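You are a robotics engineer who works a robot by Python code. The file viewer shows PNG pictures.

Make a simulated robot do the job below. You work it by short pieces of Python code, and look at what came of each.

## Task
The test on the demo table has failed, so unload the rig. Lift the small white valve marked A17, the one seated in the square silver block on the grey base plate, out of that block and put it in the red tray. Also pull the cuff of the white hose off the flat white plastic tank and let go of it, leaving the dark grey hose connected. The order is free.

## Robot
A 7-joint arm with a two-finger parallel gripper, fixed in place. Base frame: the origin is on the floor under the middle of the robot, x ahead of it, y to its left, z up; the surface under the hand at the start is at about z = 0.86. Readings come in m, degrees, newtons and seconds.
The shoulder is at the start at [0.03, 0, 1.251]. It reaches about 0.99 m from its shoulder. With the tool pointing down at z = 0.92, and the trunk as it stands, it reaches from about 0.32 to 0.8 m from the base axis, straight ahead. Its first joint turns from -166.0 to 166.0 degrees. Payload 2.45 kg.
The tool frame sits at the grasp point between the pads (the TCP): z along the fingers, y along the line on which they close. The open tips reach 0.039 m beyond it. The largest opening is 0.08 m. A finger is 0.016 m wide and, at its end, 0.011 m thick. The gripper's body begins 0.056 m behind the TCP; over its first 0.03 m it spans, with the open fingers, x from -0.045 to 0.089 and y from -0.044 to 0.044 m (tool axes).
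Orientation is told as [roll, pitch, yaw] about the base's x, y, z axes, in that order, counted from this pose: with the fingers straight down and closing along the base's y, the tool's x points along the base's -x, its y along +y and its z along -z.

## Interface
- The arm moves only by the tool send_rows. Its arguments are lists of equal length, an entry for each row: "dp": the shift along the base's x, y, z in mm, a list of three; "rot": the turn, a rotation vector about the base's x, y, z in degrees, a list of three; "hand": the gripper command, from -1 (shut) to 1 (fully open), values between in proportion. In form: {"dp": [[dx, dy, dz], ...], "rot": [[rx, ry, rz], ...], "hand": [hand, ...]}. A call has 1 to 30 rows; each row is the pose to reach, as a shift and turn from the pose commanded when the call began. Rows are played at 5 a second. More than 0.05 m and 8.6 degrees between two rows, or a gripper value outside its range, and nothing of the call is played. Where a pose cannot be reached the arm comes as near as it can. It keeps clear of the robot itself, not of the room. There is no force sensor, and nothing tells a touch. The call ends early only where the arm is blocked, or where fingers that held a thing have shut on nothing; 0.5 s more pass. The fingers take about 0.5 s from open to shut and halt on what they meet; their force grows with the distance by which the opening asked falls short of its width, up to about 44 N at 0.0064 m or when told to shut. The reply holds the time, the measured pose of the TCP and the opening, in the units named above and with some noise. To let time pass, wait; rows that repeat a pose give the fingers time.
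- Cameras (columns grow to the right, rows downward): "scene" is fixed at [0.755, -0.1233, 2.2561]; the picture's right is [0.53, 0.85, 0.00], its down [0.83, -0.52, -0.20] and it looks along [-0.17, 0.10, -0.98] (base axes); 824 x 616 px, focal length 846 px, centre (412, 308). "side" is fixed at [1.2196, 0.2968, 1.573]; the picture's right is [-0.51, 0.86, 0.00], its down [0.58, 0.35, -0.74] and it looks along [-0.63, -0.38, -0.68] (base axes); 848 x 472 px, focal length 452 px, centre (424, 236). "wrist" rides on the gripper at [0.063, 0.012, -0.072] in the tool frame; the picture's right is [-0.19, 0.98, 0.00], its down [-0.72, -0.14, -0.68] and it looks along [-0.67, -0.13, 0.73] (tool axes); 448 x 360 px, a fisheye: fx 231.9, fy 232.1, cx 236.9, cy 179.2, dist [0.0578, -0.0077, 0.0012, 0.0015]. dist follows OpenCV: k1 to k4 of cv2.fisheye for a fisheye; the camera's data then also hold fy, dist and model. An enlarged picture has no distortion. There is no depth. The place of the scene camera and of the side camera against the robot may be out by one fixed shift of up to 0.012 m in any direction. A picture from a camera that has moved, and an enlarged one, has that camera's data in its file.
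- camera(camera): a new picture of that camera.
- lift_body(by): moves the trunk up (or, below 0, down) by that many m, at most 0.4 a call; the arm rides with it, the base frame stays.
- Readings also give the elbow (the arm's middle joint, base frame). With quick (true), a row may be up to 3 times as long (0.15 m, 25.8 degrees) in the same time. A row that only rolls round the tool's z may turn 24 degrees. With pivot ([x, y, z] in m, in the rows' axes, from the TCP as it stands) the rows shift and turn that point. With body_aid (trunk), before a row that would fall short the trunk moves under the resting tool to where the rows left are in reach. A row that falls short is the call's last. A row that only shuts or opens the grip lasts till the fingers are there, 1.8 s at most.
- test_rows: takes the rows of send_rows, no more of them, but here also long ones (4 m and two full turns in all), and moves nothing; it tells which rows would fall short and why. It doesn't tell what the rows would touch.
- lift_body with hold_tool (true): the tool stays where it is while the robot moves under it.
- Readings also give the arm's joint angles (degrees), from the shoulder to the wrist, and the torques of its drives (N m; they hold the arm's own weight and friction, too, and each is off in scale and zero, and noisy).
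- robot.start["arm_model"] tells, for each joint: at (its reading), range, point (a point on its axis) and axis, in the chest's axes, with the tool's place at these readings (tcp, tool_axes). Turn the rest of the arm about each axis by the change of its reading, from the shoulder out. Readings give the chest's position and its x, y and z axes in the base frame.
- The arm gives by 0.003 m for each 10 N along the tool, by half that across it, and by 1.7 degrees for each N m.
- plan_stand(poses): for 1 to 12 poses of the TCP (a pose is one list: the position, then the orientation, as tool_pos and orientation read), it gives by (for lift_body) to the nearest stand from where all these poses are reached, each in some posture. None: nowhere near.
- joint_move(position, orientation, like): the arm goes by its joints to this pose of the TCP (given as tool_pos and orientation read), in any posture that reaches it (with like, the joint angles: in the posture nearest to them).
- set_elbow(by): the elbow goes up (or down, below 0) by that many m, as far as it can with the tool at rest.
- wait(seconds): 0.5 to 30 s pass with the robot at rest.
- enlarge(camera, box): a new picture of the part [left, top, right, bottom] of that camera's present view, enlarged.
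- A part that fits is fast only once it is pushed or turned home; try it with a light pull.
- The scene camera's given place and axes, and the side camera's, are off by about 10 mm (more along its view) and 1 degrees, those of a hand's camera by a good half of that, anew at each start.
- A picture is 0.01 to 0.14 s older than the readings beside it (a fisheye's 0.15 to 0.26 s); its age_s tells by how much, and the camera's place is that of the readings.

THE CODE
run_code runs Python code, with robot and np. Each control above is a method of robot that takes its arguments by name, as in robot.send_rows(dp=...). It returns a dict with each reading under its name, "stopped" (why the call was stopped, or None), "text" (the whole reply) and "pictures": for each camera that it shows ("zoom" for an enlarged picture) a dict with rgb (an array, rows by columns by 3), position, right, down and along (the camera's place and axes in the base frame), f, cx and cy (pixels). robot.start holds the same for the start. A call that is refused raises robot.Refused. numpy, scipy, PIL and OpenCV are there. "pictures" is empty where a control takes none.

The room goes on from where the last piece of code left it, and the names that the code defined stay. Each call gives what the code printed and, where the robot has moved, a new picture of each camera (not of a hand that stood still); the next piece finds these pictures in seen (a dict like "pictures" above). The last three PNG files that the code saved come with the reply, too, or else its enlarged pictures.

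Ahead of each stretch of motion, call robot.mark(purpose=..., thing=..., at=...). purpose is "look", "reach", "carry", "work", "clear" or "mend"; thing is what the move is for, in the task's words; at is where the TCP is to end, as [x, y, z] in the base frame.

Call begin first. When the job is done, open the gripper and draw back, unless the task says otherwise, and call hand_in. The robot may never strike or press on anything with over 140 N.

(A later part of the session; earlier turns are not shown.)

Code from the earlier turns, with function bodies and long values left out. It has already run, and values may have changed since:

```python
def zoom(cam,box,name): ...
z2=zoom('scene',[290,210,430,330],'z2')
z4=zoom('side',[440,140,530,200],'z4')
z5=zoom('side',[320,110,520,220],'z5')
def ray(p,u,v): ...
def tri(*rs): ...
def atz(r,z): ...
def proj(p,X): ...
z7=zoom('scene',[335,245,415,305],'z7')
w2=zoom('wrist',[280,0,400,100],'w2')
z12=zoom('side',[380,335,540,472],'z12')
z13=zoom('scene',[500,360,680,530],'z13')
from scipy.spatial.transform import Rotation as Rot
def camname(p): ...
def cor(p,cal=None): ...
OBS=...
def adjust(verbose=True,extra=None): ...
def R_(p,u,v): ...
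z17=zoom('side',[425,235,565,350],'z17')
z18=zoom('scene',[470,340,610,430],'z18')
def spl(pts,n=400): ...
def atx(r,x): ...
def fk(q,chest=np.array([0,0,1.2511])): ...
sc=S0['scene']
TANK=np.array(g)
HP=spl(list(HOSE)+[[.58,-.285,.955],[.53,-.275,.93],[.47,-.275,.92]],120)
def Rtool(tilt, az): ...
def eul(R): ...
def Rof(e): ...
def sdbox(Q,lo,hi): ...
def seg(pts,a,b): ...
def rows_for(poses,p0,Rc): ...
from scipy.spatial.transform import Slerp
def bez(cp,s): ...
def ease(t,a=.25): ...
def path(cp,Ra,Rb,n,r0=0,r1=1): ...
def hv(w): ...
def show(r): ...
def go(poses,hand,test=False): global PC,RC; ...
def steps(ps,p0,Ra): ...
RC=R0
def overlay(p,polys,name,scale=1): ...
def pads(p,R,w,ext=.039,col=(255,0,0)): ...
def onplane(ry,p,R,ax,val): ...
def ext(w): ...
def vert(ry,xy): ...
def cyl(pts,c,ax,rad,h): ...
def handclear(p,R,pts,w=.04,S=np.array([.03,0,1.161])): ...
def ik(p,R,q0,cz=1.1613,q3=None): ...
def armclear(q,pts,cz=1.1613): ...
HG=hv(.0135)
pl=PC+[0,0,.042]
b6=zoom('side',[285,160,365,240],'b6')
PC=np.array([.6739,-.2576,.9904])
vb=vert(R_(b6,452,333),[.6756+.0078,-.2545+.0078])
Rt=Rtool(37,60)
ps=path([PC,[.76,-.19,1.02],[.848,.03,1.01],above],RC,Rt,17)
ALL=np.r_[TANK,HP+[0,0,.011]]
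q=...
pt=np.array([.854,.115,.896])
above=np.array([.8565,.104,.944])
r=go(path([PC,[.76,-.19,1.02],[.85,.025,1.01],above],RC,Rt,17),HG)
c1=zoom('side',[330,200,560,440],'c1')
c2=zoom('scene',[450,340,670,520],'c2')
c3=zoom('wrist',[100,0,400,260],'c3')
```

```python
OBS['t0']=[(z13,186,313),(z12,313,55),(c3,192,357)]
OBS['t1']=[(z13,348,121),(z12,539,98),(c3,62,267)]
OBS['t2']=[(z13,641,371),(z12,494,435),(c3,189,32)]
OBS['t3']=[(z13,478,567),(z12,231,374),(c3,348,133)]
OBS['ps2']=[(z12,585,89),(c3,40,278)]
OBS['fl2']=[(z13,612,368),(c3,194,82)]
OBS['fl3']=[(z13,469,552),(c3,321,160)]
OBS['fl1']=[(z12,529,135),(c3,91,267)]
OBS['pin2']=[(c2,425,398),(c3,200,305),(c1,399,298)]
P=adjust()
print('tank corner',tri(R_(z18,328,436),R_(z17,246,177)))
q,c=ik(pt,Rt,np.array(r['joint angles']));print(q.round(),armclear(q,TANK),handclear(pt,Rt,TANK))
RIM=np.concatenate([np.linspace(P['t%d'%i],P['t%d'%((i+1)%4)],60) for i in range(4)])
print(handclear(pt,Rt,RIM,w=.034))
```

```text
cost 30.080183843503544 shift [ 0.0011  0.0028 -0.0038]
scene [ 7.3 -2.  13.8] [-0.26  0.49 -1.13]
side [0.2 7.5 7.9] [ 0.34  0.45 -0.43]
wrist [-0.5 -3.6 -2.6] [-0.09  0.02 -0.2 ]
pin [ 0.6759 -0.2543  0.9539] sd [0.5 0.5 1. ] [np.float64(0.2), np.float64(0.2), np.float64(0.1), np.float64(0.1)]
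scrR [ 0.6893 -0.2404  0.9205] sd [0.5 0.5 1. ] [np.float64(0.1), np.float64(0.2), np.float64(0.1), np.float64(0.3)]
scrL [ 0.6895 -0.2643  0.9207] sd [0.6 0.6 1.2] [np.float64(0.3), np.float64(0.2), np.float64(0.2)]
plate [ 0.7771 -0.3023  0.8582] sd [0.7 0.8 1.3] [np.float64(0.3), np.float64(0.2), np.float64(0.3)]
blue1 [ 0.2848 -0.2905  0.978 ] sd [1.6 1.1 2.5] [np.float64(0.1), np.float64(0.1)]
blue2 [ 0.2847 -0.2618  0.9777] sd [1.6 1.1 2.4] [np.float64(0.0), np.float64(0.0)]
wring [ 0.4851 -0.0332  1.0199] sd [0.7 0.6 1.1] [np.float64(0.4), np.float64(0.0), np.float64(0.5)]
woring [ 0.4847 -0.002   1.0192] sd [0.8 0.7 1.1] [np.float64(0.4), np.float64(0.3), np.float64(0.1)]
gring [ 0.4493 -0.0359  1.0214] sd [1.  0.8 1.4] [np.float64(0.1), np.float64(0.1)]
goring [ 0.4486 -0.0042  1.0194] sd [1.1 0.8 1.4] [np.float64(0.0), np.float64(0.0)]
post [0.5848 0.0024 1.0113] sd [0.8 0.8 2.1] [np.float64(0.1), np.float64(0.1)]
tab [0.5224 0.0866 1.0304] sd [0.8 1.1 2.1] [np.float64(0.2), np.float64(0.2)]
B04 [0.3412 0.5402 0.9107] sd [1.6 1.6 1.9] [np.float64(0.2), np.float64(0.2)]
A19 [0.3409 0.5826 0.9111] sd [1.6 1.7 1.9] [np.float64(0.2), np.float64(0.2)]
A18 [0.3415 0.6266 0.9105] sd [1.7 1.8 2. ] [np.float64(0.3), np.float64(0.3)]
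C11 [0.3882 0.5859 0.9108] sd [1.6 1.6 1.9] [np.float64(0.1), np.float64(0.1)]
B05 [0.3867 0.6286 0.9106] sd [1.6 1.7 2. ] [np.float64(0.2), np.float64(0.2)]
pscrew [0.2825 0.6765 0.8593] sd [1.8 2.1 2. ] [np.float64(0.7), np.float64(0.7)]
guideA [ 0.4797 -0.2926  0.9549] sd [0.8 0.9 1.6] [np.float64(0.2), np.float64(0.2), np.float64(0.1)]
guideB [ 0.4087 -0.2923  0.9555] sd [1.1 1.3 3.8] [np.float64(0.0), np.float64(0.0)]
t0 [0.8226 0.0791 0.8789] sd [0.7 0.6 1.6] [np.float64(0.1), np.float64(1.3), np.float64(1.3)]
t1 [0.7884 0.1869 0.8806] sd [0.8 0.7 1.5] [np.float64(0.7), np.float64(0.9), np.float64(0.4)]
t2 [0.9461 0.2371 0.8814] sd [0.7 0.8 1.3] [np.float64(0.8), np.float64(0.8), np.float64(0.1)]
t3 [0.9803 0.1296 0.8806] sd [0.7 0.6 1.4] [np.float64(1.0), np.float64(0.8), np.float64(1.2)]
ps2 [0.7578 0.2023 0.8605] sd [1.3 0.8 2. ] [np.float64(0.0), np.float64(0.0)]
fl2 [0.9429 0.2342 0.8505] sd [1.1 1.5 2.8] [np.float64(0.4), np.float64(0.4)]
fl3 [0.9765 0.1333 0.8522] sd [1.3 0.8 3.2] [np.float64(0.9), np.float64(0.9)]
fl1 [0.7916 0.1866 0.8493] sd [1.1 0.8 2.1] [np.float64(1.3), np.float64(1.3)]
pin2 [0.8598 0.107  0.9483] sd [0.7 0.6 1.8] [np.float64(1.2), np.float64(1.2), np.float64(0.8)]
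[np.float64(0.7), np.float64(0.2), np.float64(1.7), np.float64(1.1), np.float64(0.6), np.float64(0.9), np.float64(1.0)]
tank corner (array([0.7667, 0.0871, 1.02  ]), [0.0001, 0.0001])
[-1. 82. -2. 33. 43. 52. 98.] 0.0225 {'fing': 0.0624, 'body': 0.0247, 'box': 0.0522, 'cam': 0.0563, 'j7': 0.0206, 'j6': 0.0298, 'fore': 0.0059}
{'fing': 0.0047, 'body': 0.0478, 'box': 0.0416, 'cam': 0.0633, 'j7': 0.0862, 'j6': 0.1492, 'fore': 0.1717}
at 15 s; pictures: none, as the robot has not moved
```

```python
PC=np.array([.8574,.1046,.9439]);pt=np.array([.8545,.1185,.8944])
robot.mark(purpose='carry',thing='small white valve A17 to the red tray',at=[float(v) for v in pt])
r=go(path([PC,pt+[0,0,.022],pt],RC,Rt,8),HG)
d1=zoom('side',[390,330,490,420],'d1')
d2=zoom('side',[340,180,540,400],'d2')
d3=zoom('wrist',[160,100,330,270],'d3')
```

```text
{'stopped': None, 't': 17.0, 'tool_pos': [0.854, 0.1165, 0.8968], 'orientation': [0.0, 37.0, -119.8], 'width': 0.02, 'joint angles': [-1.0, 81.4, -0.8, 33.6, 42.0, 52.2, 98.2], 'joint torques': [1.18, -30.82, 1.78, -6.59, 0.26, -0.45, -0.05], 'elbow': [0.4359, 0.0056, 1.1827], 'chest position': [-0.0001, 0.0012, 1.1614]}
cmd [0.8545 0.1185 0.8944] [   0.   37. -120.]
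d1 (472, 848, 3) {'position': array([1.2196, 0.2968, 1.573 ]), 'right': array([-0.5113,  0.8594,  0.    ]), 'down': array([ 0.5818,  0.3461, -0.736 ]), 'along': array([-0.6325, -0.3763, -0.677 ]), 'f': 2370.4, 'cx': 340.1, 'cy': -493.0, 'age_s': 0.062}
d2 (472, 848, 3) {'position': array([1.2196, 0.2968, 1.573 ]), 'right': array([-0.5113,  0.8594,  0.    ]), 'down': array([ 0.5818,  0.3461, -0.736 ]), 'along': array([-0.6325, -0.3763, -0.677 ]), 'f': 969.7, 'cx': 389.7, 'cy': 120.1, 'age_s': 0.062}
d3 (448, 448, 3) {'position': array([0.8683, 0.1168, 0.9936]), 'right': array([ 0.7747, -0.6212, -0.1178]), 'down': array([-0.6113, -0.7836,  0.1115]), 'along': array([-0.1616, -0.0145, -0.9867]), 'f': 560.8, 'cx': 200.8, 'cy': 207.3, 'age_s': 0.229}
at 17 s; pictures: scene, wrist, side, d1.png, d2.png, d3.png
```

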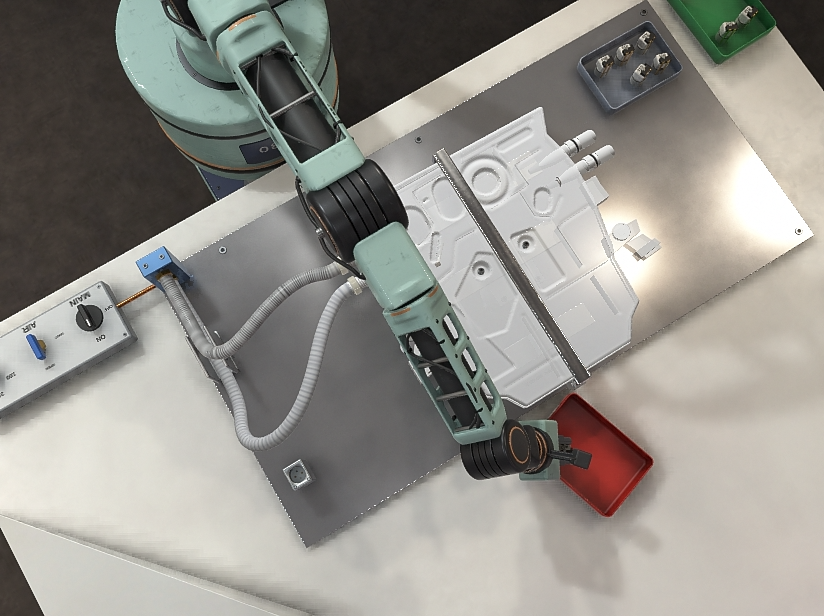

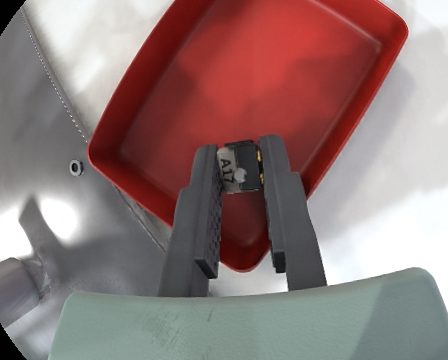

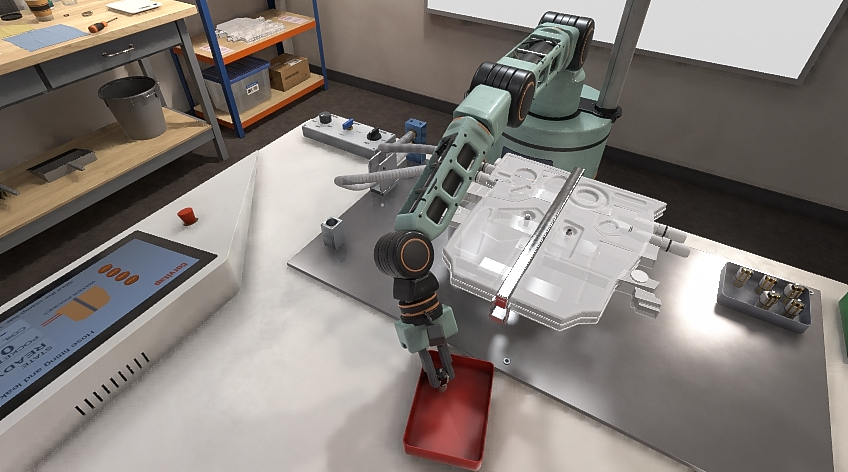

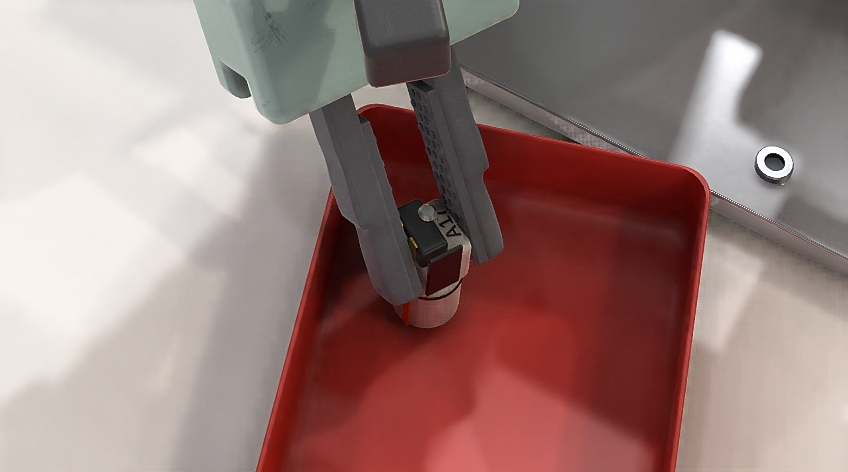

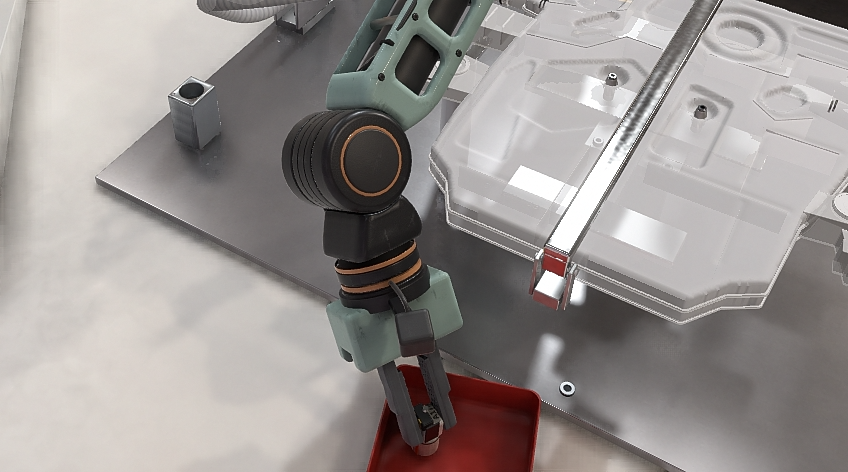

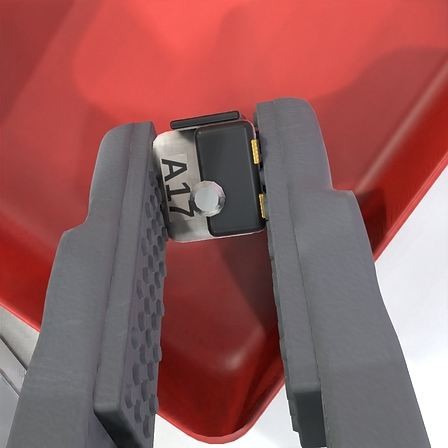

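```python
EAR=[]
for n,a,b,c in[('A',(555,436),(306,320),(200,218)),('B',(562,497),(260,340),(185,257)),('C',(604,562),(213,390),(176,318))]:
    t=tri(R_(z2,*a),R_(z4,*b),R_(w2,*c));print(n,t);EAR.append(t[0])
print('ear bottom',vert(R_(z4,209,458),EAR[2][:2]))
bg=spl([(630,224),(595,213),(550,190),(490,174),(420,166),(340,162),(270,162)])
GH=[]
for u,v in[(335,269),(320,273),(303,279),(285,289),(265,308),(245,333),(228,350)]:
    best=min((tri(R_(sc,u,v),R_(z5,*q)) for q in bg),key=lambda t:t[1][0]);print(best);GH.append(best[0])
GHP=spl(GH,120)
for n,q in dict(ringback=(175,432),ringfront=(234,398),ribs_end=(294,363),lipfront=(440,279),tankwall=(545,215)).items(): print(n,atz(R_(z7,*q),1.0195))
def tube(x,z,segs):
    out=[]
    for y0,y1,rad in segs:
        for y in np.linspace(y0,y1,max(2,int((y1-y0)/.001))):
            for a in np.linspace(0,2*np.pi,48): out.append((x+rad*np.cos(a),y,z+rad*np.sin(a)))
    return np.array(out)
GC=tube(.449,1.0202,[(-.0405,-.031,.014),(-.031,-.005,.0103),(-.0058,.003,.012),(.003,.02,.0107)])
WR=tube(.485,1.0196,[(-.0378,-.0286,.014)]);WO=tube(.485,1.0196,[(-.0035,.005,.012)])
ee=np.concatenate([np.linspace(EAR[0]+[0,.05,0],EAR[0],30),np.linspace(EAR[0],EAR[1],20),np.linspace(EAR[1],EAR[2],20)])
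EP=np.concatenate([ee-[0,0,d] for d in np.linspace(0,.026,14)])
def Rcuff(lean,back=0): return Rot.from_euler('y',lean,degrees=True).as_matrix()@Rtool(back,90)
for lean in(0,20,25,30,35,40,45):
  for back in(0,):
    for yc in(-.018,):
      for w in(.028,.032):
        R=Rcuff(lean,back);p=np.array([.485,yc,1.0196])-.0135*R[:,2]
        f=lambda pts,pp=p,ww=w: min(v for k,v in handclear(pp,R,pts,w=ww).items())
        pull=[p+[0,-d,0] for d in np.arange(0,.046,.005)]
        print(lean,back,yc,w,'grey',f(GC),'ear',f(EP),'pull grey',min(f(GC,pp,.02) for pp in pull),'hose',round(min(f(GHP,pp,.02) for pp in pull)-.0105,4))
```

```text
A (array([ 0.5243, -0.0019,  1.0315]), [0.0019, 0.0011, 0.0022])
B (array([ 0.5392, -0.0077,  1.032 ]), [0.0022, 0.0012, 0.0015])
C (array([ 0.5632, -0.0078,  1.0322]), [0.001, 0.0004, 0.0008])
ear bottom [ 0.5631 -0.0077  1.0113]
(array([ 0.4488, -0.0461,  1.0207]), [0.0001, 0.0001])
(array([ 0.4417, -0.0681,  1.0167]), [0.0001, 0.0001])
(array([ 0.4371, -0.0944,  1.0182]), [0.0, 0.0])
(array([ 0.4362, -0.1247,  1.0164]), [0.0001, 0.0001])
(array([ 0.4456, -0.1642,  1.0142]), [0.0001, 0.0001])
(array([ 0.4625, -0.2076,  1.0119]), [0.0001, 0.0001])
(array([ 0.4704, -0.2419,  1.0053]), [0.0001, 0.0001])
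ringback [ 0.4852 -0.0385  1.0195]
ringfront [ 0.4853 -0.0287  1.0195]
ribs_end [ 0.4853 -0.0186  1.0195]
lipfront [0.4854 0.0058 1.0195]
tankwall [0.485  0.0237 1.0195]
0 0 -0.018 0.028 grey 0.0002 ear 0.0141 pull grey 0.0005 hose 0.0042
0 0 -0.018 0.032 grey -0.0018 ear 0.0123 pull grey 0.0005 hose 0.0042
20 0 -0.018 0.028 grey -0.001 ear 0.0086 pull grey 0.0001 hose 0.0032
20 0 -0.018 0.032 grey -0.0026 ear 0.0078 pull grey 0.0001 hose 0.0032
25 0 -0.018 0.028 grey -0.0005 ear 0.0077 pull grey 0.0004 hose 0.0035
25 0 -0.018 0.032 grey -0.0025 ear 0.0069 pull grey 0.0004 hose 0.0035
30 0 -0.018 0.028 grey 0.0 ear 0.0066 pull grey 0.0008 hose 0.0042
30 0 -0.018 0.032 grey -0.0012 ear 0.0057 pull grey 0.0008 hose 0.0042
35 0 -0.018 0.028 grey 0.0015 ear 0.0053 pull grey 0.0018 hose 0.0053
35 0 -0.018 0.032 grey -0.0002 ear 0.0044 pull grey 0.0018 hose 0.0053
40 0 -0.018 0.028 grey 0.0034 ear 0.0037 pull grey 0.0033 hose 0.0066
40 0 -0.018 0.032 grey 0.0019 ear 0.0028 pull grey 0.0033 hose 0.0066
45 0 -0.018 0.028 grey 0.0053 ear 0.0023 pull grey 0.0048 hose 0.0082
45 0 -0.018 0.032 grey 0.0042 ear 0.0023 pull grey 0.0048 hose 0.0082
at 17 s; pictures: none, as the robot has not moved
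```

```python
top=np.array([(x,y,1.032) for x in np.arange(.525,.565,.003) for y in np.arange(-.001,.05,.003)])
EP2=np.r_[EP,top]
TK2=TANK[(TANK[:,0]>.575)|(TANK[:,1]>.03)]
for lean in(40,43,46,50):
  for back in(8,12,15):
    yc=-.017;w=.03
    R=Rcuff(lean,back);p=np.array([.485,yc,1.0196])-.013*R[:,2]
    f=lambda pts,pp=p,ww=w: min(v for k,v in handclear(pp,R,pts,w=ww).items())
    pull=[p+[0,-d,0] for d in np.arange(0,.046,.005)]
    q,c=ik(p,R,np.array([0,45,0,80,10,80,80.]),q3=-1)
    print(lean,back,'grey',f(GC),'ear',f(EP2),'tank',f(TK2),'ring',f(WR,p,.02),'pull grey',min(f(GC,pp,.02) for pp in pull),'whose',round(f(HP[12:])-.011,4),q.round(),eul(R).round())
```

```text
40 8 grey 0.0012 ear 0.0078 tank 0.0166 ring 0.0021 pull grey 0.002 whose 0.0466 [ 4. 44. -1. 93.  6. 84. 85.] [-40.   6. -95.]
40 12 grey 0.0008 ear 0.0106 tank 0.0182 ring 0.0013 pull grey 0.0015 whose 0.0412 [ 5. 44. -1. 93.  9. 84. 84.] [-41.   9. -98.]
40 15 grey 0.0006 ear 0.0123 tank 0.0201 ring 0.0008 pull grey 0.0012 whose 0.037 [ 6. 44. -1. 93. 11. 84. 83.] [ -41.   11. -100.]
43 8 grey 0.0024 ear 0.0076 tank 0.0129 ring 0.0021 pull grey 0.0027 whose 0.0457 [ 4. 45. -1. 91.  5. 87. 86.] [-43.   6. -95.]
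43 12 grey 0.002 ear 0.0104 tank 0.0149 ring 0.0013 pull grey 0.0023 whose 0.0402 [ 5. 45. -1. 91.  8. 87. 85.] [-44.   9. -98.]
43 15 grey 0.0018 ear 0.0116 tank 0.0172 ring 0.0006 pull grey 0.0021 whose 0.036 [ 6. 45. -1. 91. 11. 88. 84.] [ -44.   11. -100.]
46 8 grey 0.0038 ear 0.0059 tank 0.0093 ring 0.0021 pull grey 0.0037 whose 0.0449 [ 4. 47. -1. 89.  5. 90. 86.] [-46.   6. -96.]
46 12 grey 0.0034 ear 0.0073 tank 0.0122 ring 0.0013 pull grey 0.0032 whose 0.0393 [ 5. 47. -1. 89.  8. 91. 85.] [-47.   8. -99.]
46 15 grey 0.0031 ear 0.0088 tank 0.0149 ring 0.0007 pull grey 0.0029 whose 0.0351 [ 6. 47. -1. 89. 11. 91. 85.] [ -47.   10. -101.]
50 8 grey 0.0055 ear 0.0029 tank 0.0051 ring 0.0021 pull grey 0.0051 whose 0.0437 [ 4. 49. -1. 87.  5. 95. 87.] [-50.   5. -96.]
50 12 grey 0.0051 ear 0.0044 tank 0.0082 ring 0.0013 pull grey 0.0046 whose 0.0381 [ 5. 49. -1. 87.  8. 95. 86.] [-51.   8. -99.]
50 15 grey 0.0048 ear 0.0062 tank 0.0112 ring 0.0007 pull grey 0.0043 whose 0.0338 [ 6. 49. -1. 87. 10. 95. 86.] [ -51.   10. -102.]
at 17 s; pictures: none, as the robot has not moved
```

```python
Rc=Rcuff(46,10);CUFF=np.array([.485,-.017,1.0196]);pc=CUFF-.013*Rc[:,2]
prec=pc+[.022,-.006,.04]
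up=PC+[0,-.004,.036]
VAL=np.array([(.8562+.0105*np.cos(a),.1195+.0105*np.sin(a),z) for a in np.linspace(0,6.28,24) for z in np.arange(.852,.9,.004)])
def poly_path(wps,Ra,Rb,n,r0,r1):
    wps=np.array(wps);u=np.r_[0,np.cumsum(np.linalg.norm(np.diff(wps,axis=0),axis=1))]
    from scipy.interpolate import PchipInterpolator
    f=PchipInterpolator(u,wps);sl=Slerp([0,1],Rot.from_matrix([Ra,Rb]))
    return [(f(ease(i/n)*u[-1]),sl(np.clip(ease(np.clip((i/n-r0)/(r1-r0),0,1)),0,1)).as_matrix()) for i in range(1,n+1)]
ps=poly_path([PC,up,[.852,.085,.985],[.82,.03,1.06],[.74,-.015,1.112],[.62,-.03,1.118],[.55,-.027,1.10],prec],RC,Rc,24,.2,.92)
print(steps(ps,PC,RC))
q=np.array(r['joint angles']);ALL=np.r_[TK2,EP2,HP+[0,0,.011],GC]
for p,R in ps:
    q,c=ik(p,R,q);o=handclear(p,R,ALL,w=.031);o['fore']=armclear(q,ALL);print(p.round(3),q.round(),round(np.linalg.norm(p-.2036*R[:,2]-[.03,0,1.161]),3),min(o.values()),min(o,key=o.get),handclear(p,R,VAL,w=.031)['fing'],handclear(p,R,RIM,w=.031)['fing'])
go(ps,hv(.031),test=True)
```

```text
(np.float64(0.03245264440590461), np.float64(5.055231688346982))
[0.854 0.118 0.897] [-1. 82. -1. 33. 42. 52. 99.] 0.77 0.0187 j7 0.004 0.0089
[0.854 0.118 0.905] [-1. 81. -1. 34. 42. 52. 99.] 0.769 0.0183 j7 0.0042 0.012
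[0.854 0.117 0.917] [-1. 79. -1. 35. 42. 53. 99.] 0.768 0.0137 body 0.0049 0.018
[0.854 0.114 0.934] [-1. 78. -1. 36. 41. 53. 99.] 0.766 0.0133 body 0.011 0.0319
[0.854 0.105 0.955] [-0. 75. -1. 37. 41. 54. 99.] 0.764 0.0173 body 0.0309 0.0513
[0.853 0.089 0.978] [  1.  74.  -1.  37.  40.  57. 100.] 0.764 0.0247 body 0.0557 0.0752
[0.849 0.073 1.003] [  2.  73.  -1.  35.  38.  62. 101.] 0.768 0.0343 body 0.0841 0.1007
[0.84  0.055 1.028] [  4.  72.  -1.  32.  36.  69. 103.] 0.771 0.0439 fing 0.1149 0.126
[0.827 0.038 1.05 ] [  5.  72.  -1.  27.  33.  77. 104.] 0.776 0.0422 fing 0.1434 0.1512
[0.813 0.023 1.069] [  6.  75.  -1.  18.  31.  88. 106.] 0.782 0.0452 fing 0.1673 0.1723
[0.792 0.008 1.088] [  7.  75.  -1.  16.  30.  95. 106.] 0.783 0.0557 fing 0.1916 0.1939
[ 0.767 -0.006  1.103] [  7.  70.  -1.  24.  28.  98. 103.] 0.779 0.0648 fing 0.2156 0.215
[ 0.741 -0.015  1.112] [  8.  65.  -1.  31.  25. 100. 101.] 0.772 0.0737 fing 0.2342 0.2298
[ 0.714 -0.02   1.114] [  8.  62.  -1.  39.  23. 101.  98.] 0.761 0.0687 fing 0.2499 0.2418
[ 0.683 -0.025  1.116] [  8.  58.  -1.  47.  20. 101.  95.] 0.747 0.0571 fing 0.2688 0.2576
[ 0.652 -0.029  1.118] [  8.  54.  -1.  54.  17. 102.  93.] 0.731 0.0478 fing 0.2901 0.2762
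[ 0.622 -0.03   1.118] [  7.  52.  -1.  60.  14. 103.  91.] 0.714 0.048 fing 0.3121 0.2963
[ 0.592 -0.029  1.114] [  7.  49.  -1.  67.  12. 103.  90.] 0.695 0.046 fing 0.3324 0.3153
[ 0.565 -0.028  1.106] [  6.  47.  -1.  72.   9. 102.  88.] 0.676 0.0404 fing 0.3456 0.3281
[ 0.545 -0.027  1.097] [  5.  47.  -1.  76.   8. 102.  88.] 0.662 0.0316 fing 0.3536 0.3361
[ 0.532 -0.026  1.087] [  5.  46.  -1.  79.   7. 100.  87.] 0.651 0.0214 fing 0.3548 0.3379
[ 0.523 -0.026  1.077] [ 5. 46. -1. 82.  6. 99. 87.] 0.642 0.0148 fing 0.3547 0.3372
[ 0.518 -0.025  1.071] [ 5. 46. -1. 83.  6. 98. 87.] 0.637 0.0127 fing 0.3548 0.3366
[ 0.516 -0.025  1.068] [ 5. 46. -1. 83.  6. 97. 87.] 0.635 0.0127 fing 0.3548 0.3364
every row is in reach
at 17 s; pictures: scene, wrist, side
```

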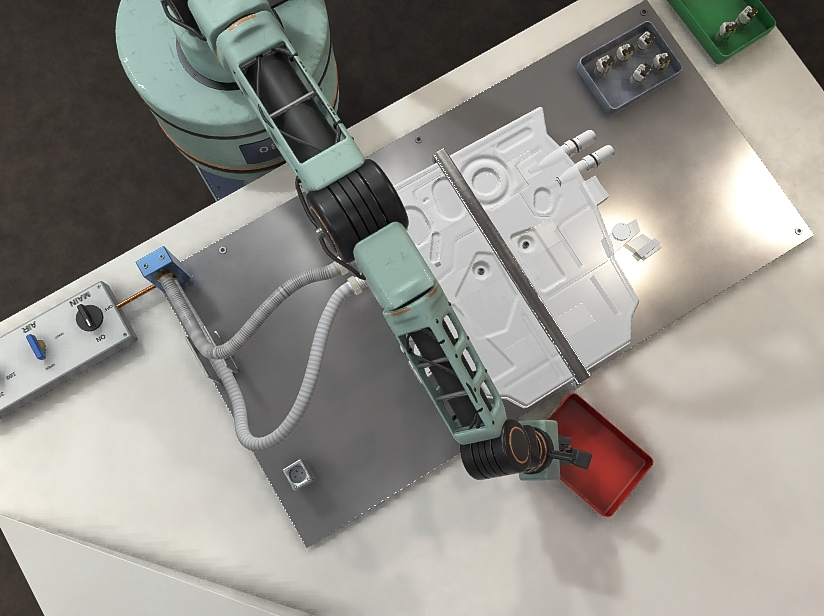

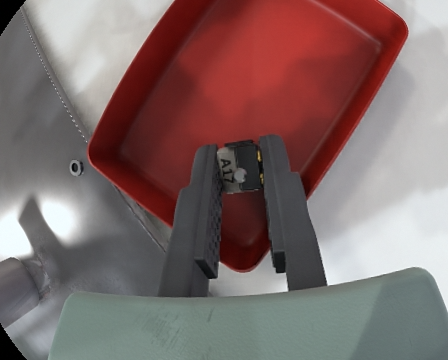

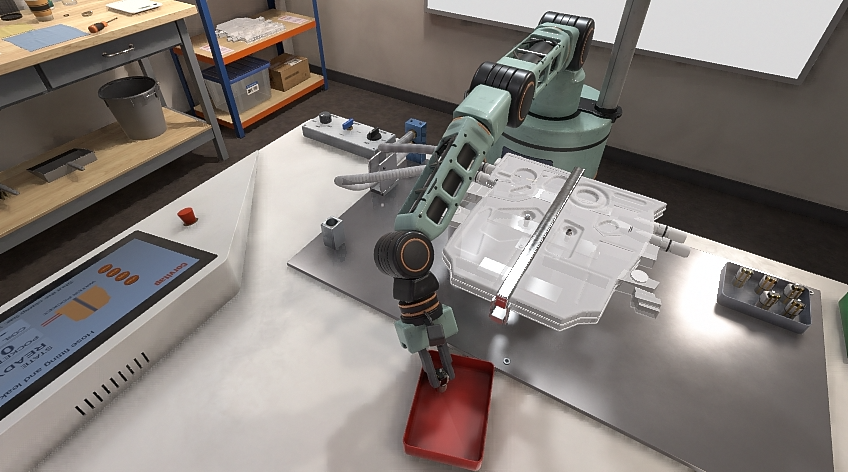

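```python
up=PC+[.001,-.008,.05]
robot.mark(purpose='clear',thing='small white valve A17',at=[float(v) for v in up])
r=go([(PC,RC)]+path([PC,PC+[0,0,.03],up],RC,RC,6),hv(.034))
e1_=zoom('side',[390,330,490,420],'e1')
ps=poly_path([PC,[.85,.08,.99],[.81,.03,1.058],[.73,-.015,1.108],[.62,-.03,1.118],[.55,-.027,1.10],prec],RC,Rc,19,.22,.97)
print(steps(ps,PC,RC))
q=np.array(r['joint angles'])
for p,R in ps:
    q,c=ik(p,R,q);o=handclear(p,R,ALL,w=.031);o['fore']=armclear(q,ALL);print(p.round(3),q.round(),round(np.linalg.norm(p-.2036*R[:,2]-[.03,0,1.161]),3),min(o.values()),min(o,key=o.get))
```

```text
{'stopped': None, 't': 19.2, 'tool_pos': [0.855, 0.1097, 0.9464], 'orientation': [-0.1, 37.0, -119.8], 'width': 0.0337, 'joint angles': [-0.6, 76.6, -1.1, 36.2, 41.3, 54.3, 99.4], 'joint torques': [0.21, -33.07, 1.57, -8.19, 0.65, -0.14, 0.0], 'elbow': [0.4343, 0.0044, 1.2146], 'chest position': [0.0003, 0.0012, 1.1613]}
cmd [0.8555 0.1105 0.9444] [   0.   37. -120.]
e1 (472, 848, 3) {'position': array([1.2196, 0.2968, 1.573 ]), 'right': array([-0.5113,  0.8594,  0.    ]), 'down': array([ 0.5818,  0.3461, -0.736 ]), 'along': array([-0.6325, -0.3763, -0.677 ]), 'f': 2370.4, 'cx': 340.1, 'cy': -493.0, 'age_s': 0.061}
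(np.float64(0.03571176161925546), np.float64(6.130133584184977))
[0.855 0.109 0.947] [ -1.  77.  -1.  36.  41.  54. 100.] 0.766 0.0168 body
[0.855 0.103 0.957] [-0. 76. -1. 37. 41. 55. 99.] 0.765 0.0194 body
[0.853 0.093 0.972] [ 1. 74. -1. 38. 41. 56. 99.] 0.763 0.0228 body
[0.85  0.079 0.992] [ 2. 71. -1. 40. 41. 56. 98.] 0.759 0.0265 body
[0.84  0.061 1.017] [ 3. 68. -1. 44. 41. 58. 97.] 0.752 0.0408 fing
[0.824 0.043 1.042] [ 4. 64. -1. 47. 39. 61. 97.] 0.746 0.0393 fing
[0.805 0.026 1.063] [ 6. 62. -1. 48. 37. 67. 97.] 0.745 0.0367 fing
[0.782 0.009 1.083] [ 7. 60. -1. 48. 34. 74. 98.] 0.745 0.0455 fing
[ 0.754 -0.006  1.1  ] [ 8. 58. -1. 48. 31. 81. 97.] 0.744 0.0573 fing
[ 0.725 -0.016  1.109] [ 8. 56. -1. 51. 28. 86. 96.] 0.738 0.0674 fing
[ 0.693 -0.023  1.113] [ 9. 53. -1. 55. 25. 90. 95.] 0.728 0.061 fing
[ 0.659 -0.028  1.117] [ 9. 51. -1. 60. 21. 93. 93.] 0.714 0.0492 fing
[ 0.624 -0.03   1.118] [ 8. 48. -1. 66. 18. 95. 91.] 0.698 0.0488 fing
[ 0.59  -0.029  1.114] [ 7. 46. -1. 72. 15. 96. 90.] 0.679 0.0461 fing
[ 0.559 -0.027  1.104] [ 7. 45. -1. 77. 12. 97. 88.] 0.661 0.0394 fing
[ 0.539 -0.026  1.093] [ 6. 45. -1. 80.  9. 98. 87.] 0.65 0.0275 fing
[ 0.526 -0.026  1.08 ] [ 5. 46. -1. 82.  7. 98. 87.] 0.642 0.0166 fing
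[ 0.519 -0.025  1.072] [ 5. 46. -1. 83.  7. 98. 86.] 0.637 0.0128 fing
[ 0.516 -0.025  1.068] [ 5. 46. -1. 83.  7. 97. 86.] 0.635 0.0127 fing
at 19 s; pictures: scene, wrist, side, e1.png
```

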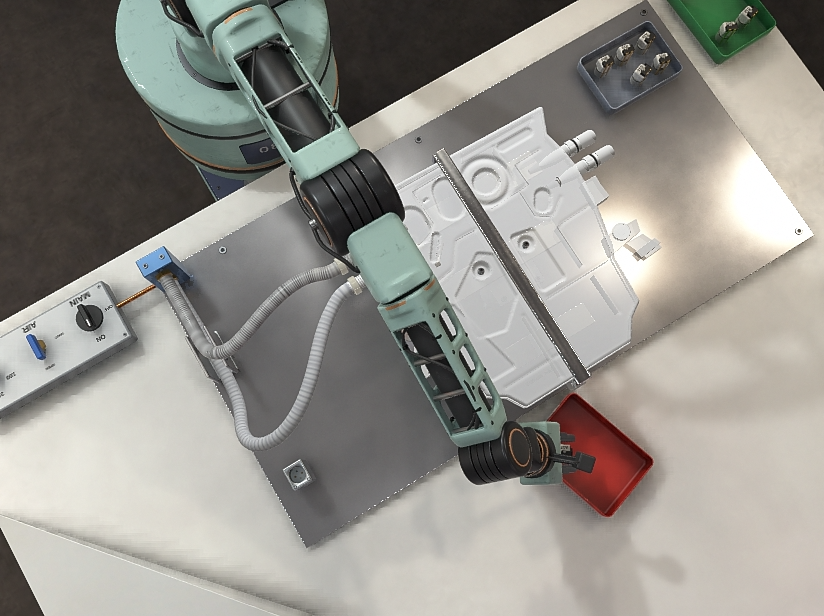

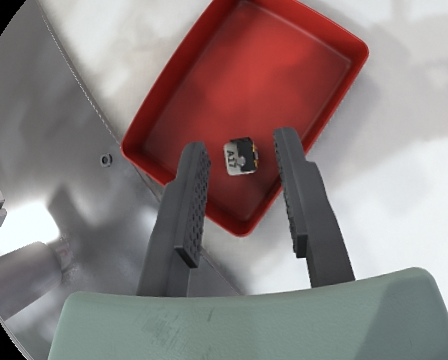

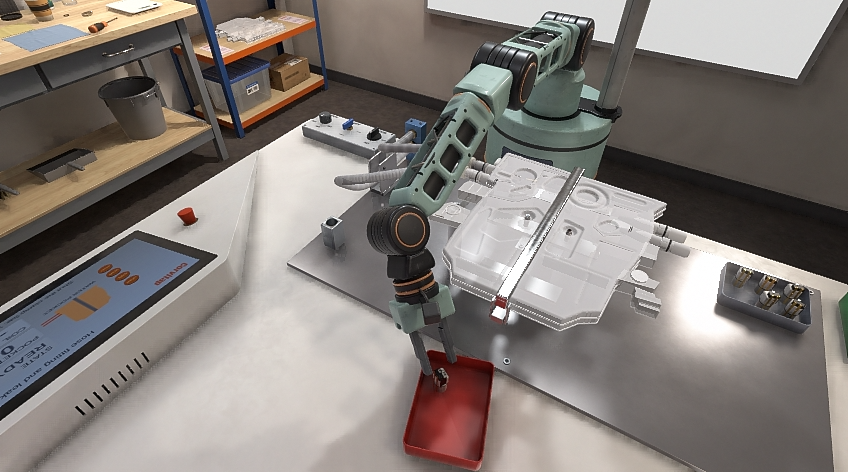

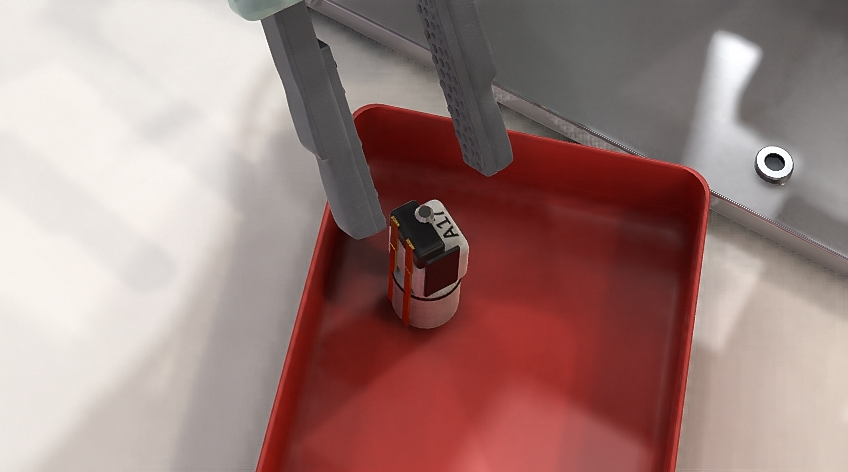

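```python
PC=np.array([.8552,.1101,.9453])
prec=pc-.034*Rc[:,2]+[0,0,.002]
ps=poly_path([PC,[.85,.08,.99],[.81,.028,1.055],[.73,-.02,1.098],[.62,-.038,1.104],[.555,-.031,1.085],prec],RC,Rc,19,.22,.97)
m=[min(handclear(p,R,ALL,w=.031).values()) for p,R in ps];print(m,steps(ps,PC,RC))
assert min(m)>.01
robot.mark(purpose='reach',thing='cuff of the white hose',at=[float(v) for v in pc])
r=go(ps,[hv(.034)]*6+[hv(.030)]*13)
f1=zoom('side',[425,115,525,205],'f1')
f2=zoom('scene',[320,235,430,335],'f2')
f3=zoom('wrist',[150,50,330,230],'f3')
```

```text
[0.0167, 0.0192, 0.0227, 0.0266, 0.0412, 0.0397, 0.0373, 0.044, 0.0529, 0.0574, 0.049, 0.0383, 0.0372, 0.033, 0.0265, 0.0137, 0.0089, 0.0096, 0.0097] (np.float64(0.035309397101909744), np.float64(6.130133584184977))
Traceback (most recent call last):
  File "code33", line 5, in <module>
    assert min(m)>.01
           ^^^^^^^^^^
AssertionError
at 19 s; pictures: none, as the robot has not moved
```

```python
ps=poly_path([PC,[.85,.08,.99],[.81,.028,1.055],[.73,-.02,1.098],[.62,-.042,1.108],[.55,-.036,1.09],prec],RC,Rc,19,.22,.97)
m=[min(handclear(p,R,ALL,w=.03).values()) for p,R in ps];print(m,steps(ps,PC,RC))
assert min(m)>.009
robot.mark(purpose='reach',thing='cuff of the white hose',at=[float(v) for v in pc])
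r=go(ps,[hv(.034)]*6+[hv(.030)]*13)
f1=zoom('side',[425,115,525,205],'f1')
f2=zoom('scene',[320,235,430,335],'f2')
f3=zoom('wrist',[150,50,330,230],'f3')
```

```text
[0.0167, 0.0193, 0.0228, 0.0267, 0.0416, 0.0406, 0.0385, 0.0442, 0.0535, 0.0567, 0.0511, 0.0426, 0.0427, 0.0391, 0.0325, 0.02, 0.0119, 0.0106, 0.0099] (np.float64(0.035486398936223115), np.float64(6.130133584184977))
{'stopped': None, 't': 23.4, 'tool_pos': [0.5177, -0.0261, 1.0548], 'orientation': [-46.3, 7.0, -97.3], 'width': 0.0298, 'joint angles': [-0.6, 47.6, -9.8, 83.4, 10.8, 96.5, 81.7], 'joint torques': [-0.27, -26.51, 0.48, -5.52, 0.16, 0.81, -0.04], 'elbow': [0.3553, -0.0028, 1.4061], 'chest position': [0.0002, 0.0013, 1.1613]}
cmd [ 0.5183 -0.0252  1.0538] [-46.4   6.9 -97.2]
f1 (472, 848, 3) {'position': array([1.2196, 0.2968, 1.573 ]), 'right': array([-0.5113,  0.8594,  0.    ]), 'down': array([ 0.5818,  0.3461, -0.736 ]), 'along': array([-0.6325, -0.3763, -0.677 ]), 'f': 2370.4, 'cx': 156.5, 'cy': 634.6, 'age_s': 0.059}
f2 (616, 824, 3) {'position': array([ 0.755 , -0.1233,  2.2561]), 'right': array([0.5313, 0.8472, 0.    ]), 'down': array([ 0.8307, -0.521 , -0.1961]), 'along': array([-0.1662,  0.1042, -0.9806]), 'f': 5212.7, 'cx': 639.9, 'cy': 449.7, 'age_s': 0.096}
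f3 (448, 448, 3) {'position': array([0.5846, 0.0227, 1.1033]), 'right': array([ 0.6595, -0.1898, -0.7274]), 'down': array([ 0.2919, -0.827 ,  0.4805]), 'along': array([-0.6927, -0.5292, -0.49  ]), 'f': 501.9, 'cx': 215.3, 'cy': 326.7, 'age_s': 0.225}
at 23 s; pictures: scene, wrist, side, f1.png, f2.png, f3.png
```

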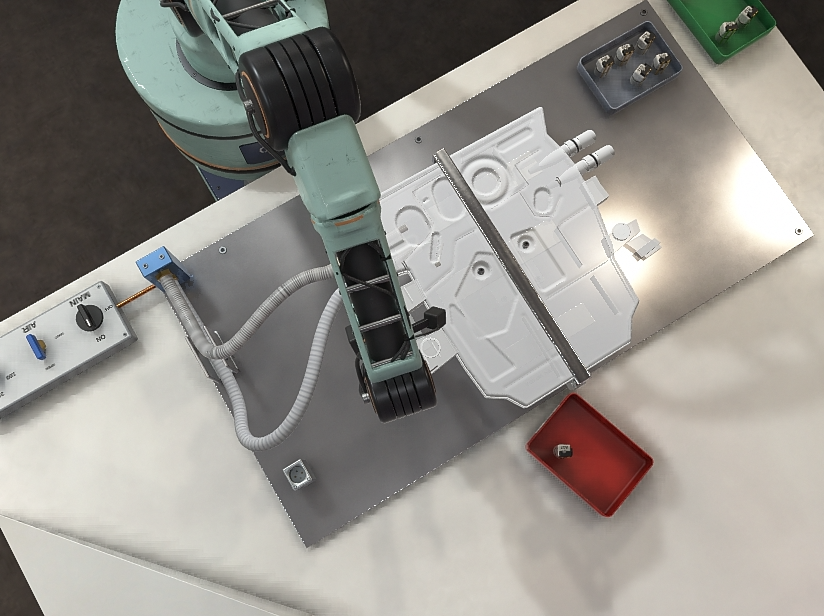

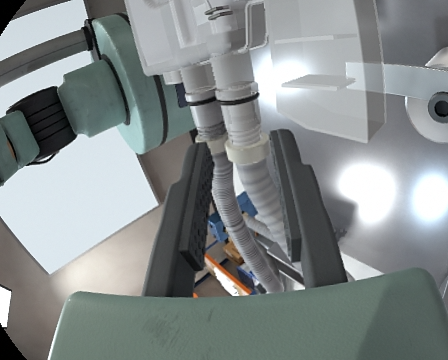

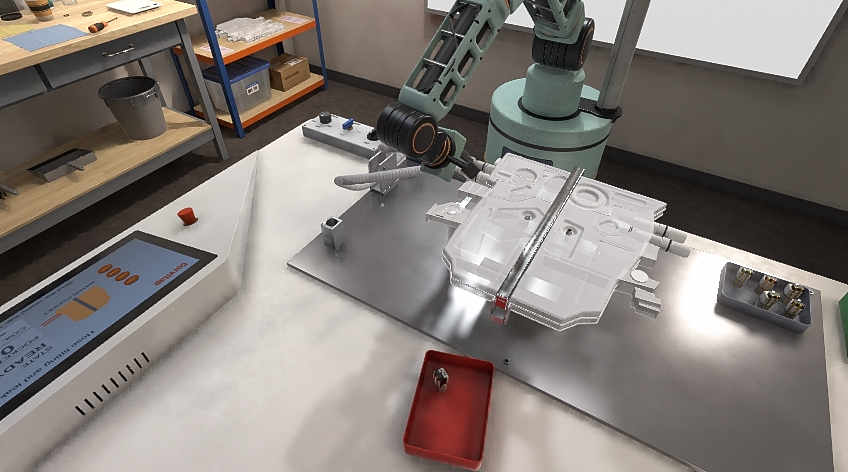

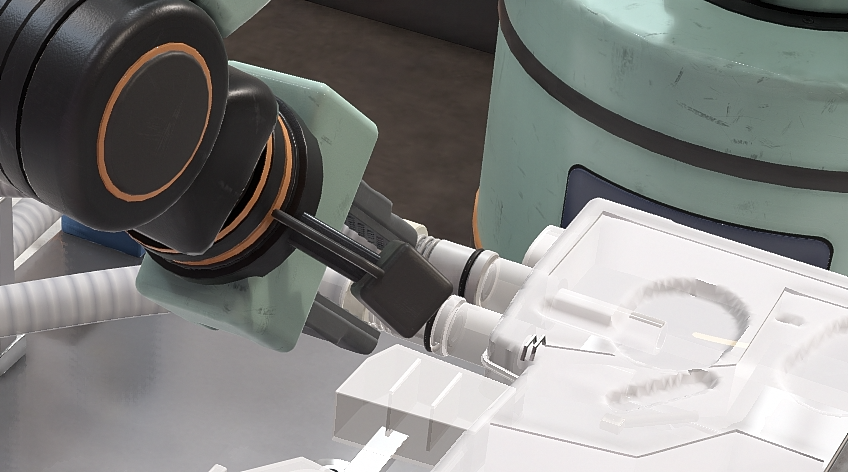

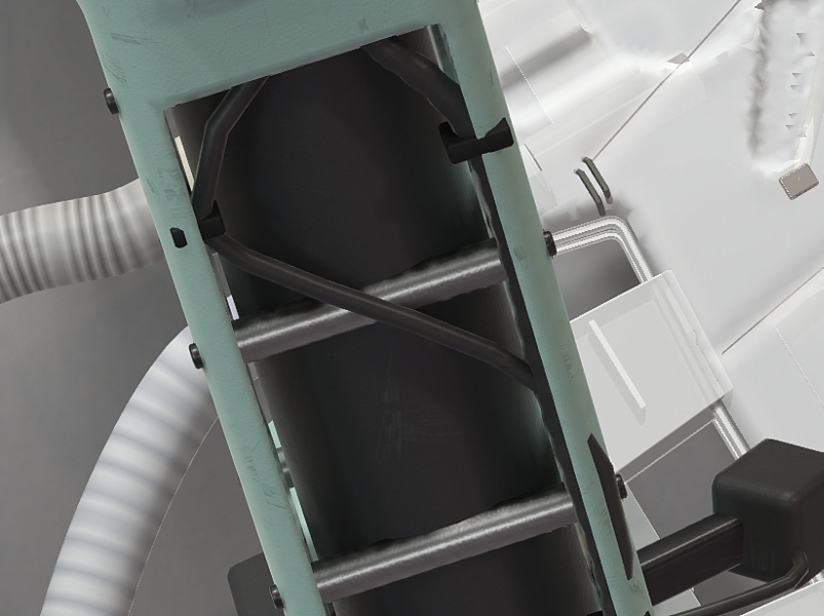

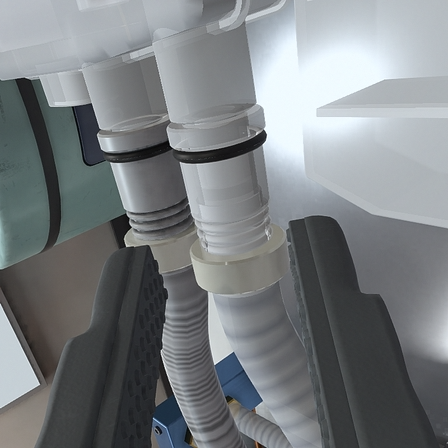

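```python
def circ(x,y,z,rad,col): return ([np.array([x+rad*np.cos(a),y,z+rad*np.sin(a)]) for a in np.linspace(0,2*np.pi,40)],col)
pm=np.array(r['tool_pos']);Rm=Rof(r['orientation'])
pcam=f3['position']-Rm@[.0625,.012,-.0725];print(pm,pcam,fk(r['joint angles'],np.array([0,0,1.1613]))[0])
MOD=[circ(.4848,-.002,1.0194,.012,(0,200,0)),circ(.4851,-.0287,1.0199,.0139,(0,200,0)),circ(.4851,-.0378,1.0199,.0139,(0,200,0)),circ(.4486,-.0042,1.0194,.012,(0,0,255)),(EAR,(255,0,255))]
f4=robot.enlarge(camera='wrist',box=[150,40,400,280])['pictures']['zoom']
overlay(f3,MOD+pads(pcam,Rm,.0314,ext(.03)),'o1',2)
overlay(f4,MOD+pads(pcam,Rm,.0314,ext(.03)),'o2',2)
overlay(f1,MOD+pads(pm,Rm,.0314,ext(.03)),'o3',1.5)
```

```text
[ 0.5177 -0.0261  1.0548] [ 0.5171453  -0.02611166  1.05457849] [ 0.51717379 -0.02682092  1.05503534]
at 23 s; pictures: o1.png, o2.png, o3.png
```

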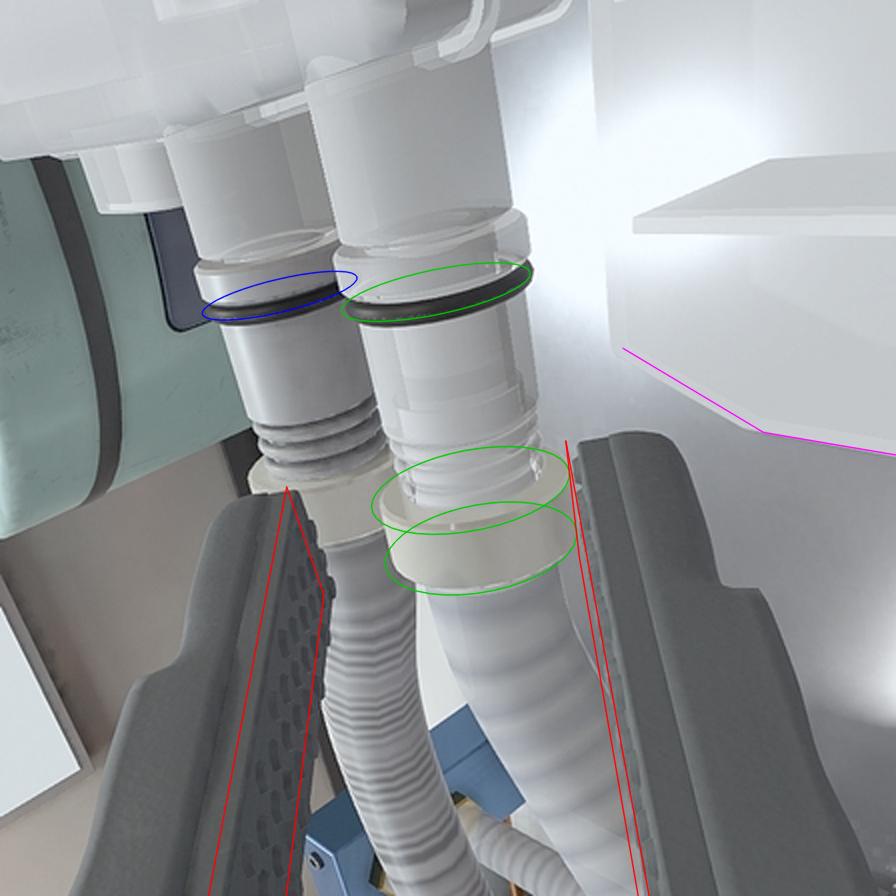

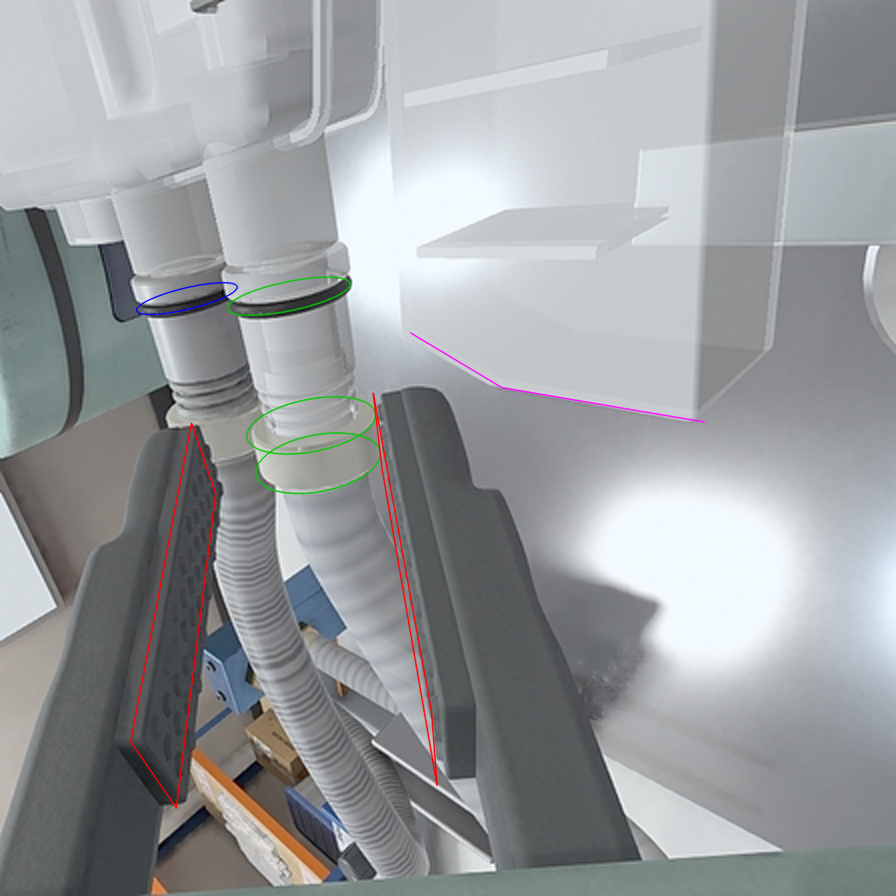

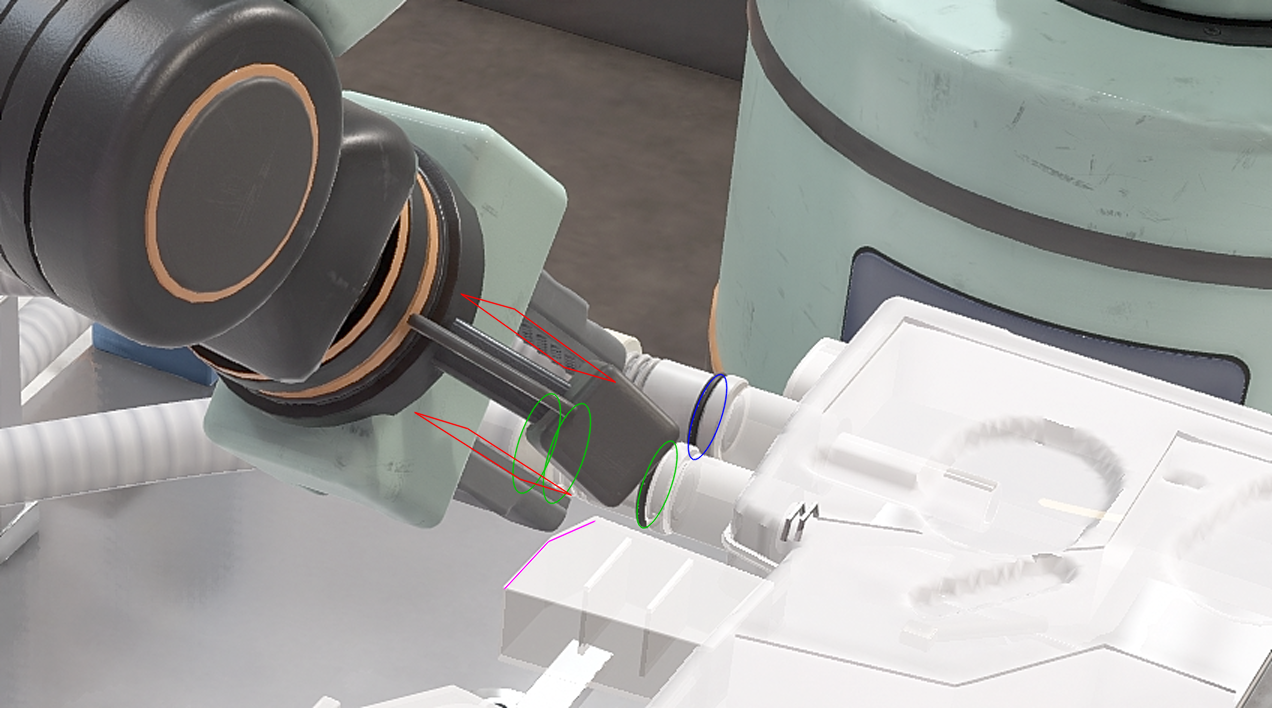

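```python
PC=np.array([.5173,-.0262,1.0547])+.0004*Rc[:,1]
pc=np.array([.485,-.0165,1.0196])-.013*Rc[:,2]
robot.mark(purpose='reach',thing='cuff of the white hose',at=[float(v) for v in pc])
r=go(path([PC,pc-.018*Rc[:,2],pc],RC,Rc,6),hv(.03))
g1=zoom('side',[440,135,520,205],'g1')
g3=robot.enlarge(camera='wrist',box=[150,70,330,250])['pictures']['zoom']
pm=np.array(r['tool_pos']);Rm=Rof(r['orientation'])
overlay(g3,[],'g3',2)
```

```text
{'stopped': None, 't': 25.1, 'tool_pos': [0.4949, -0.0187, 1.0286], 'orientation': [-46.3, 7.0, -97.4], 'width': 0.0298, 'joint angles': [-1.4, 47.2, -9.7, 89.2, 11.3, 91.2, 81.4], 'joint torques': [-0.02, -25.32, 0.28, -5.02, 0.14, 0.78, -0.04], 'elbow': [0.3562, 0.0008, 1.4081], 'chest position': [0.0003, 0.0012, 1.1613]}
cmd [ 0.4942 -0.0188  1.0285] [-46.4   6.9 -97.2]
g1 (472, 848, 3) {'position': array([1.2196, 0.2968, 1.573 ]), 'right': array([-0.5113,  0.8594,  0.    ]), 'down': array([ 0.5818,  0.3461, -0.736 ]), 'along': array([-0.6325, -0.3763, -0.677 ]), 'f': 3047.7, 'cx': 46.4, 'cy': 681.0, 'age_s': 0.108}
at 25 s; pictures: scene, wrist, side, g1.png, g3.png
```

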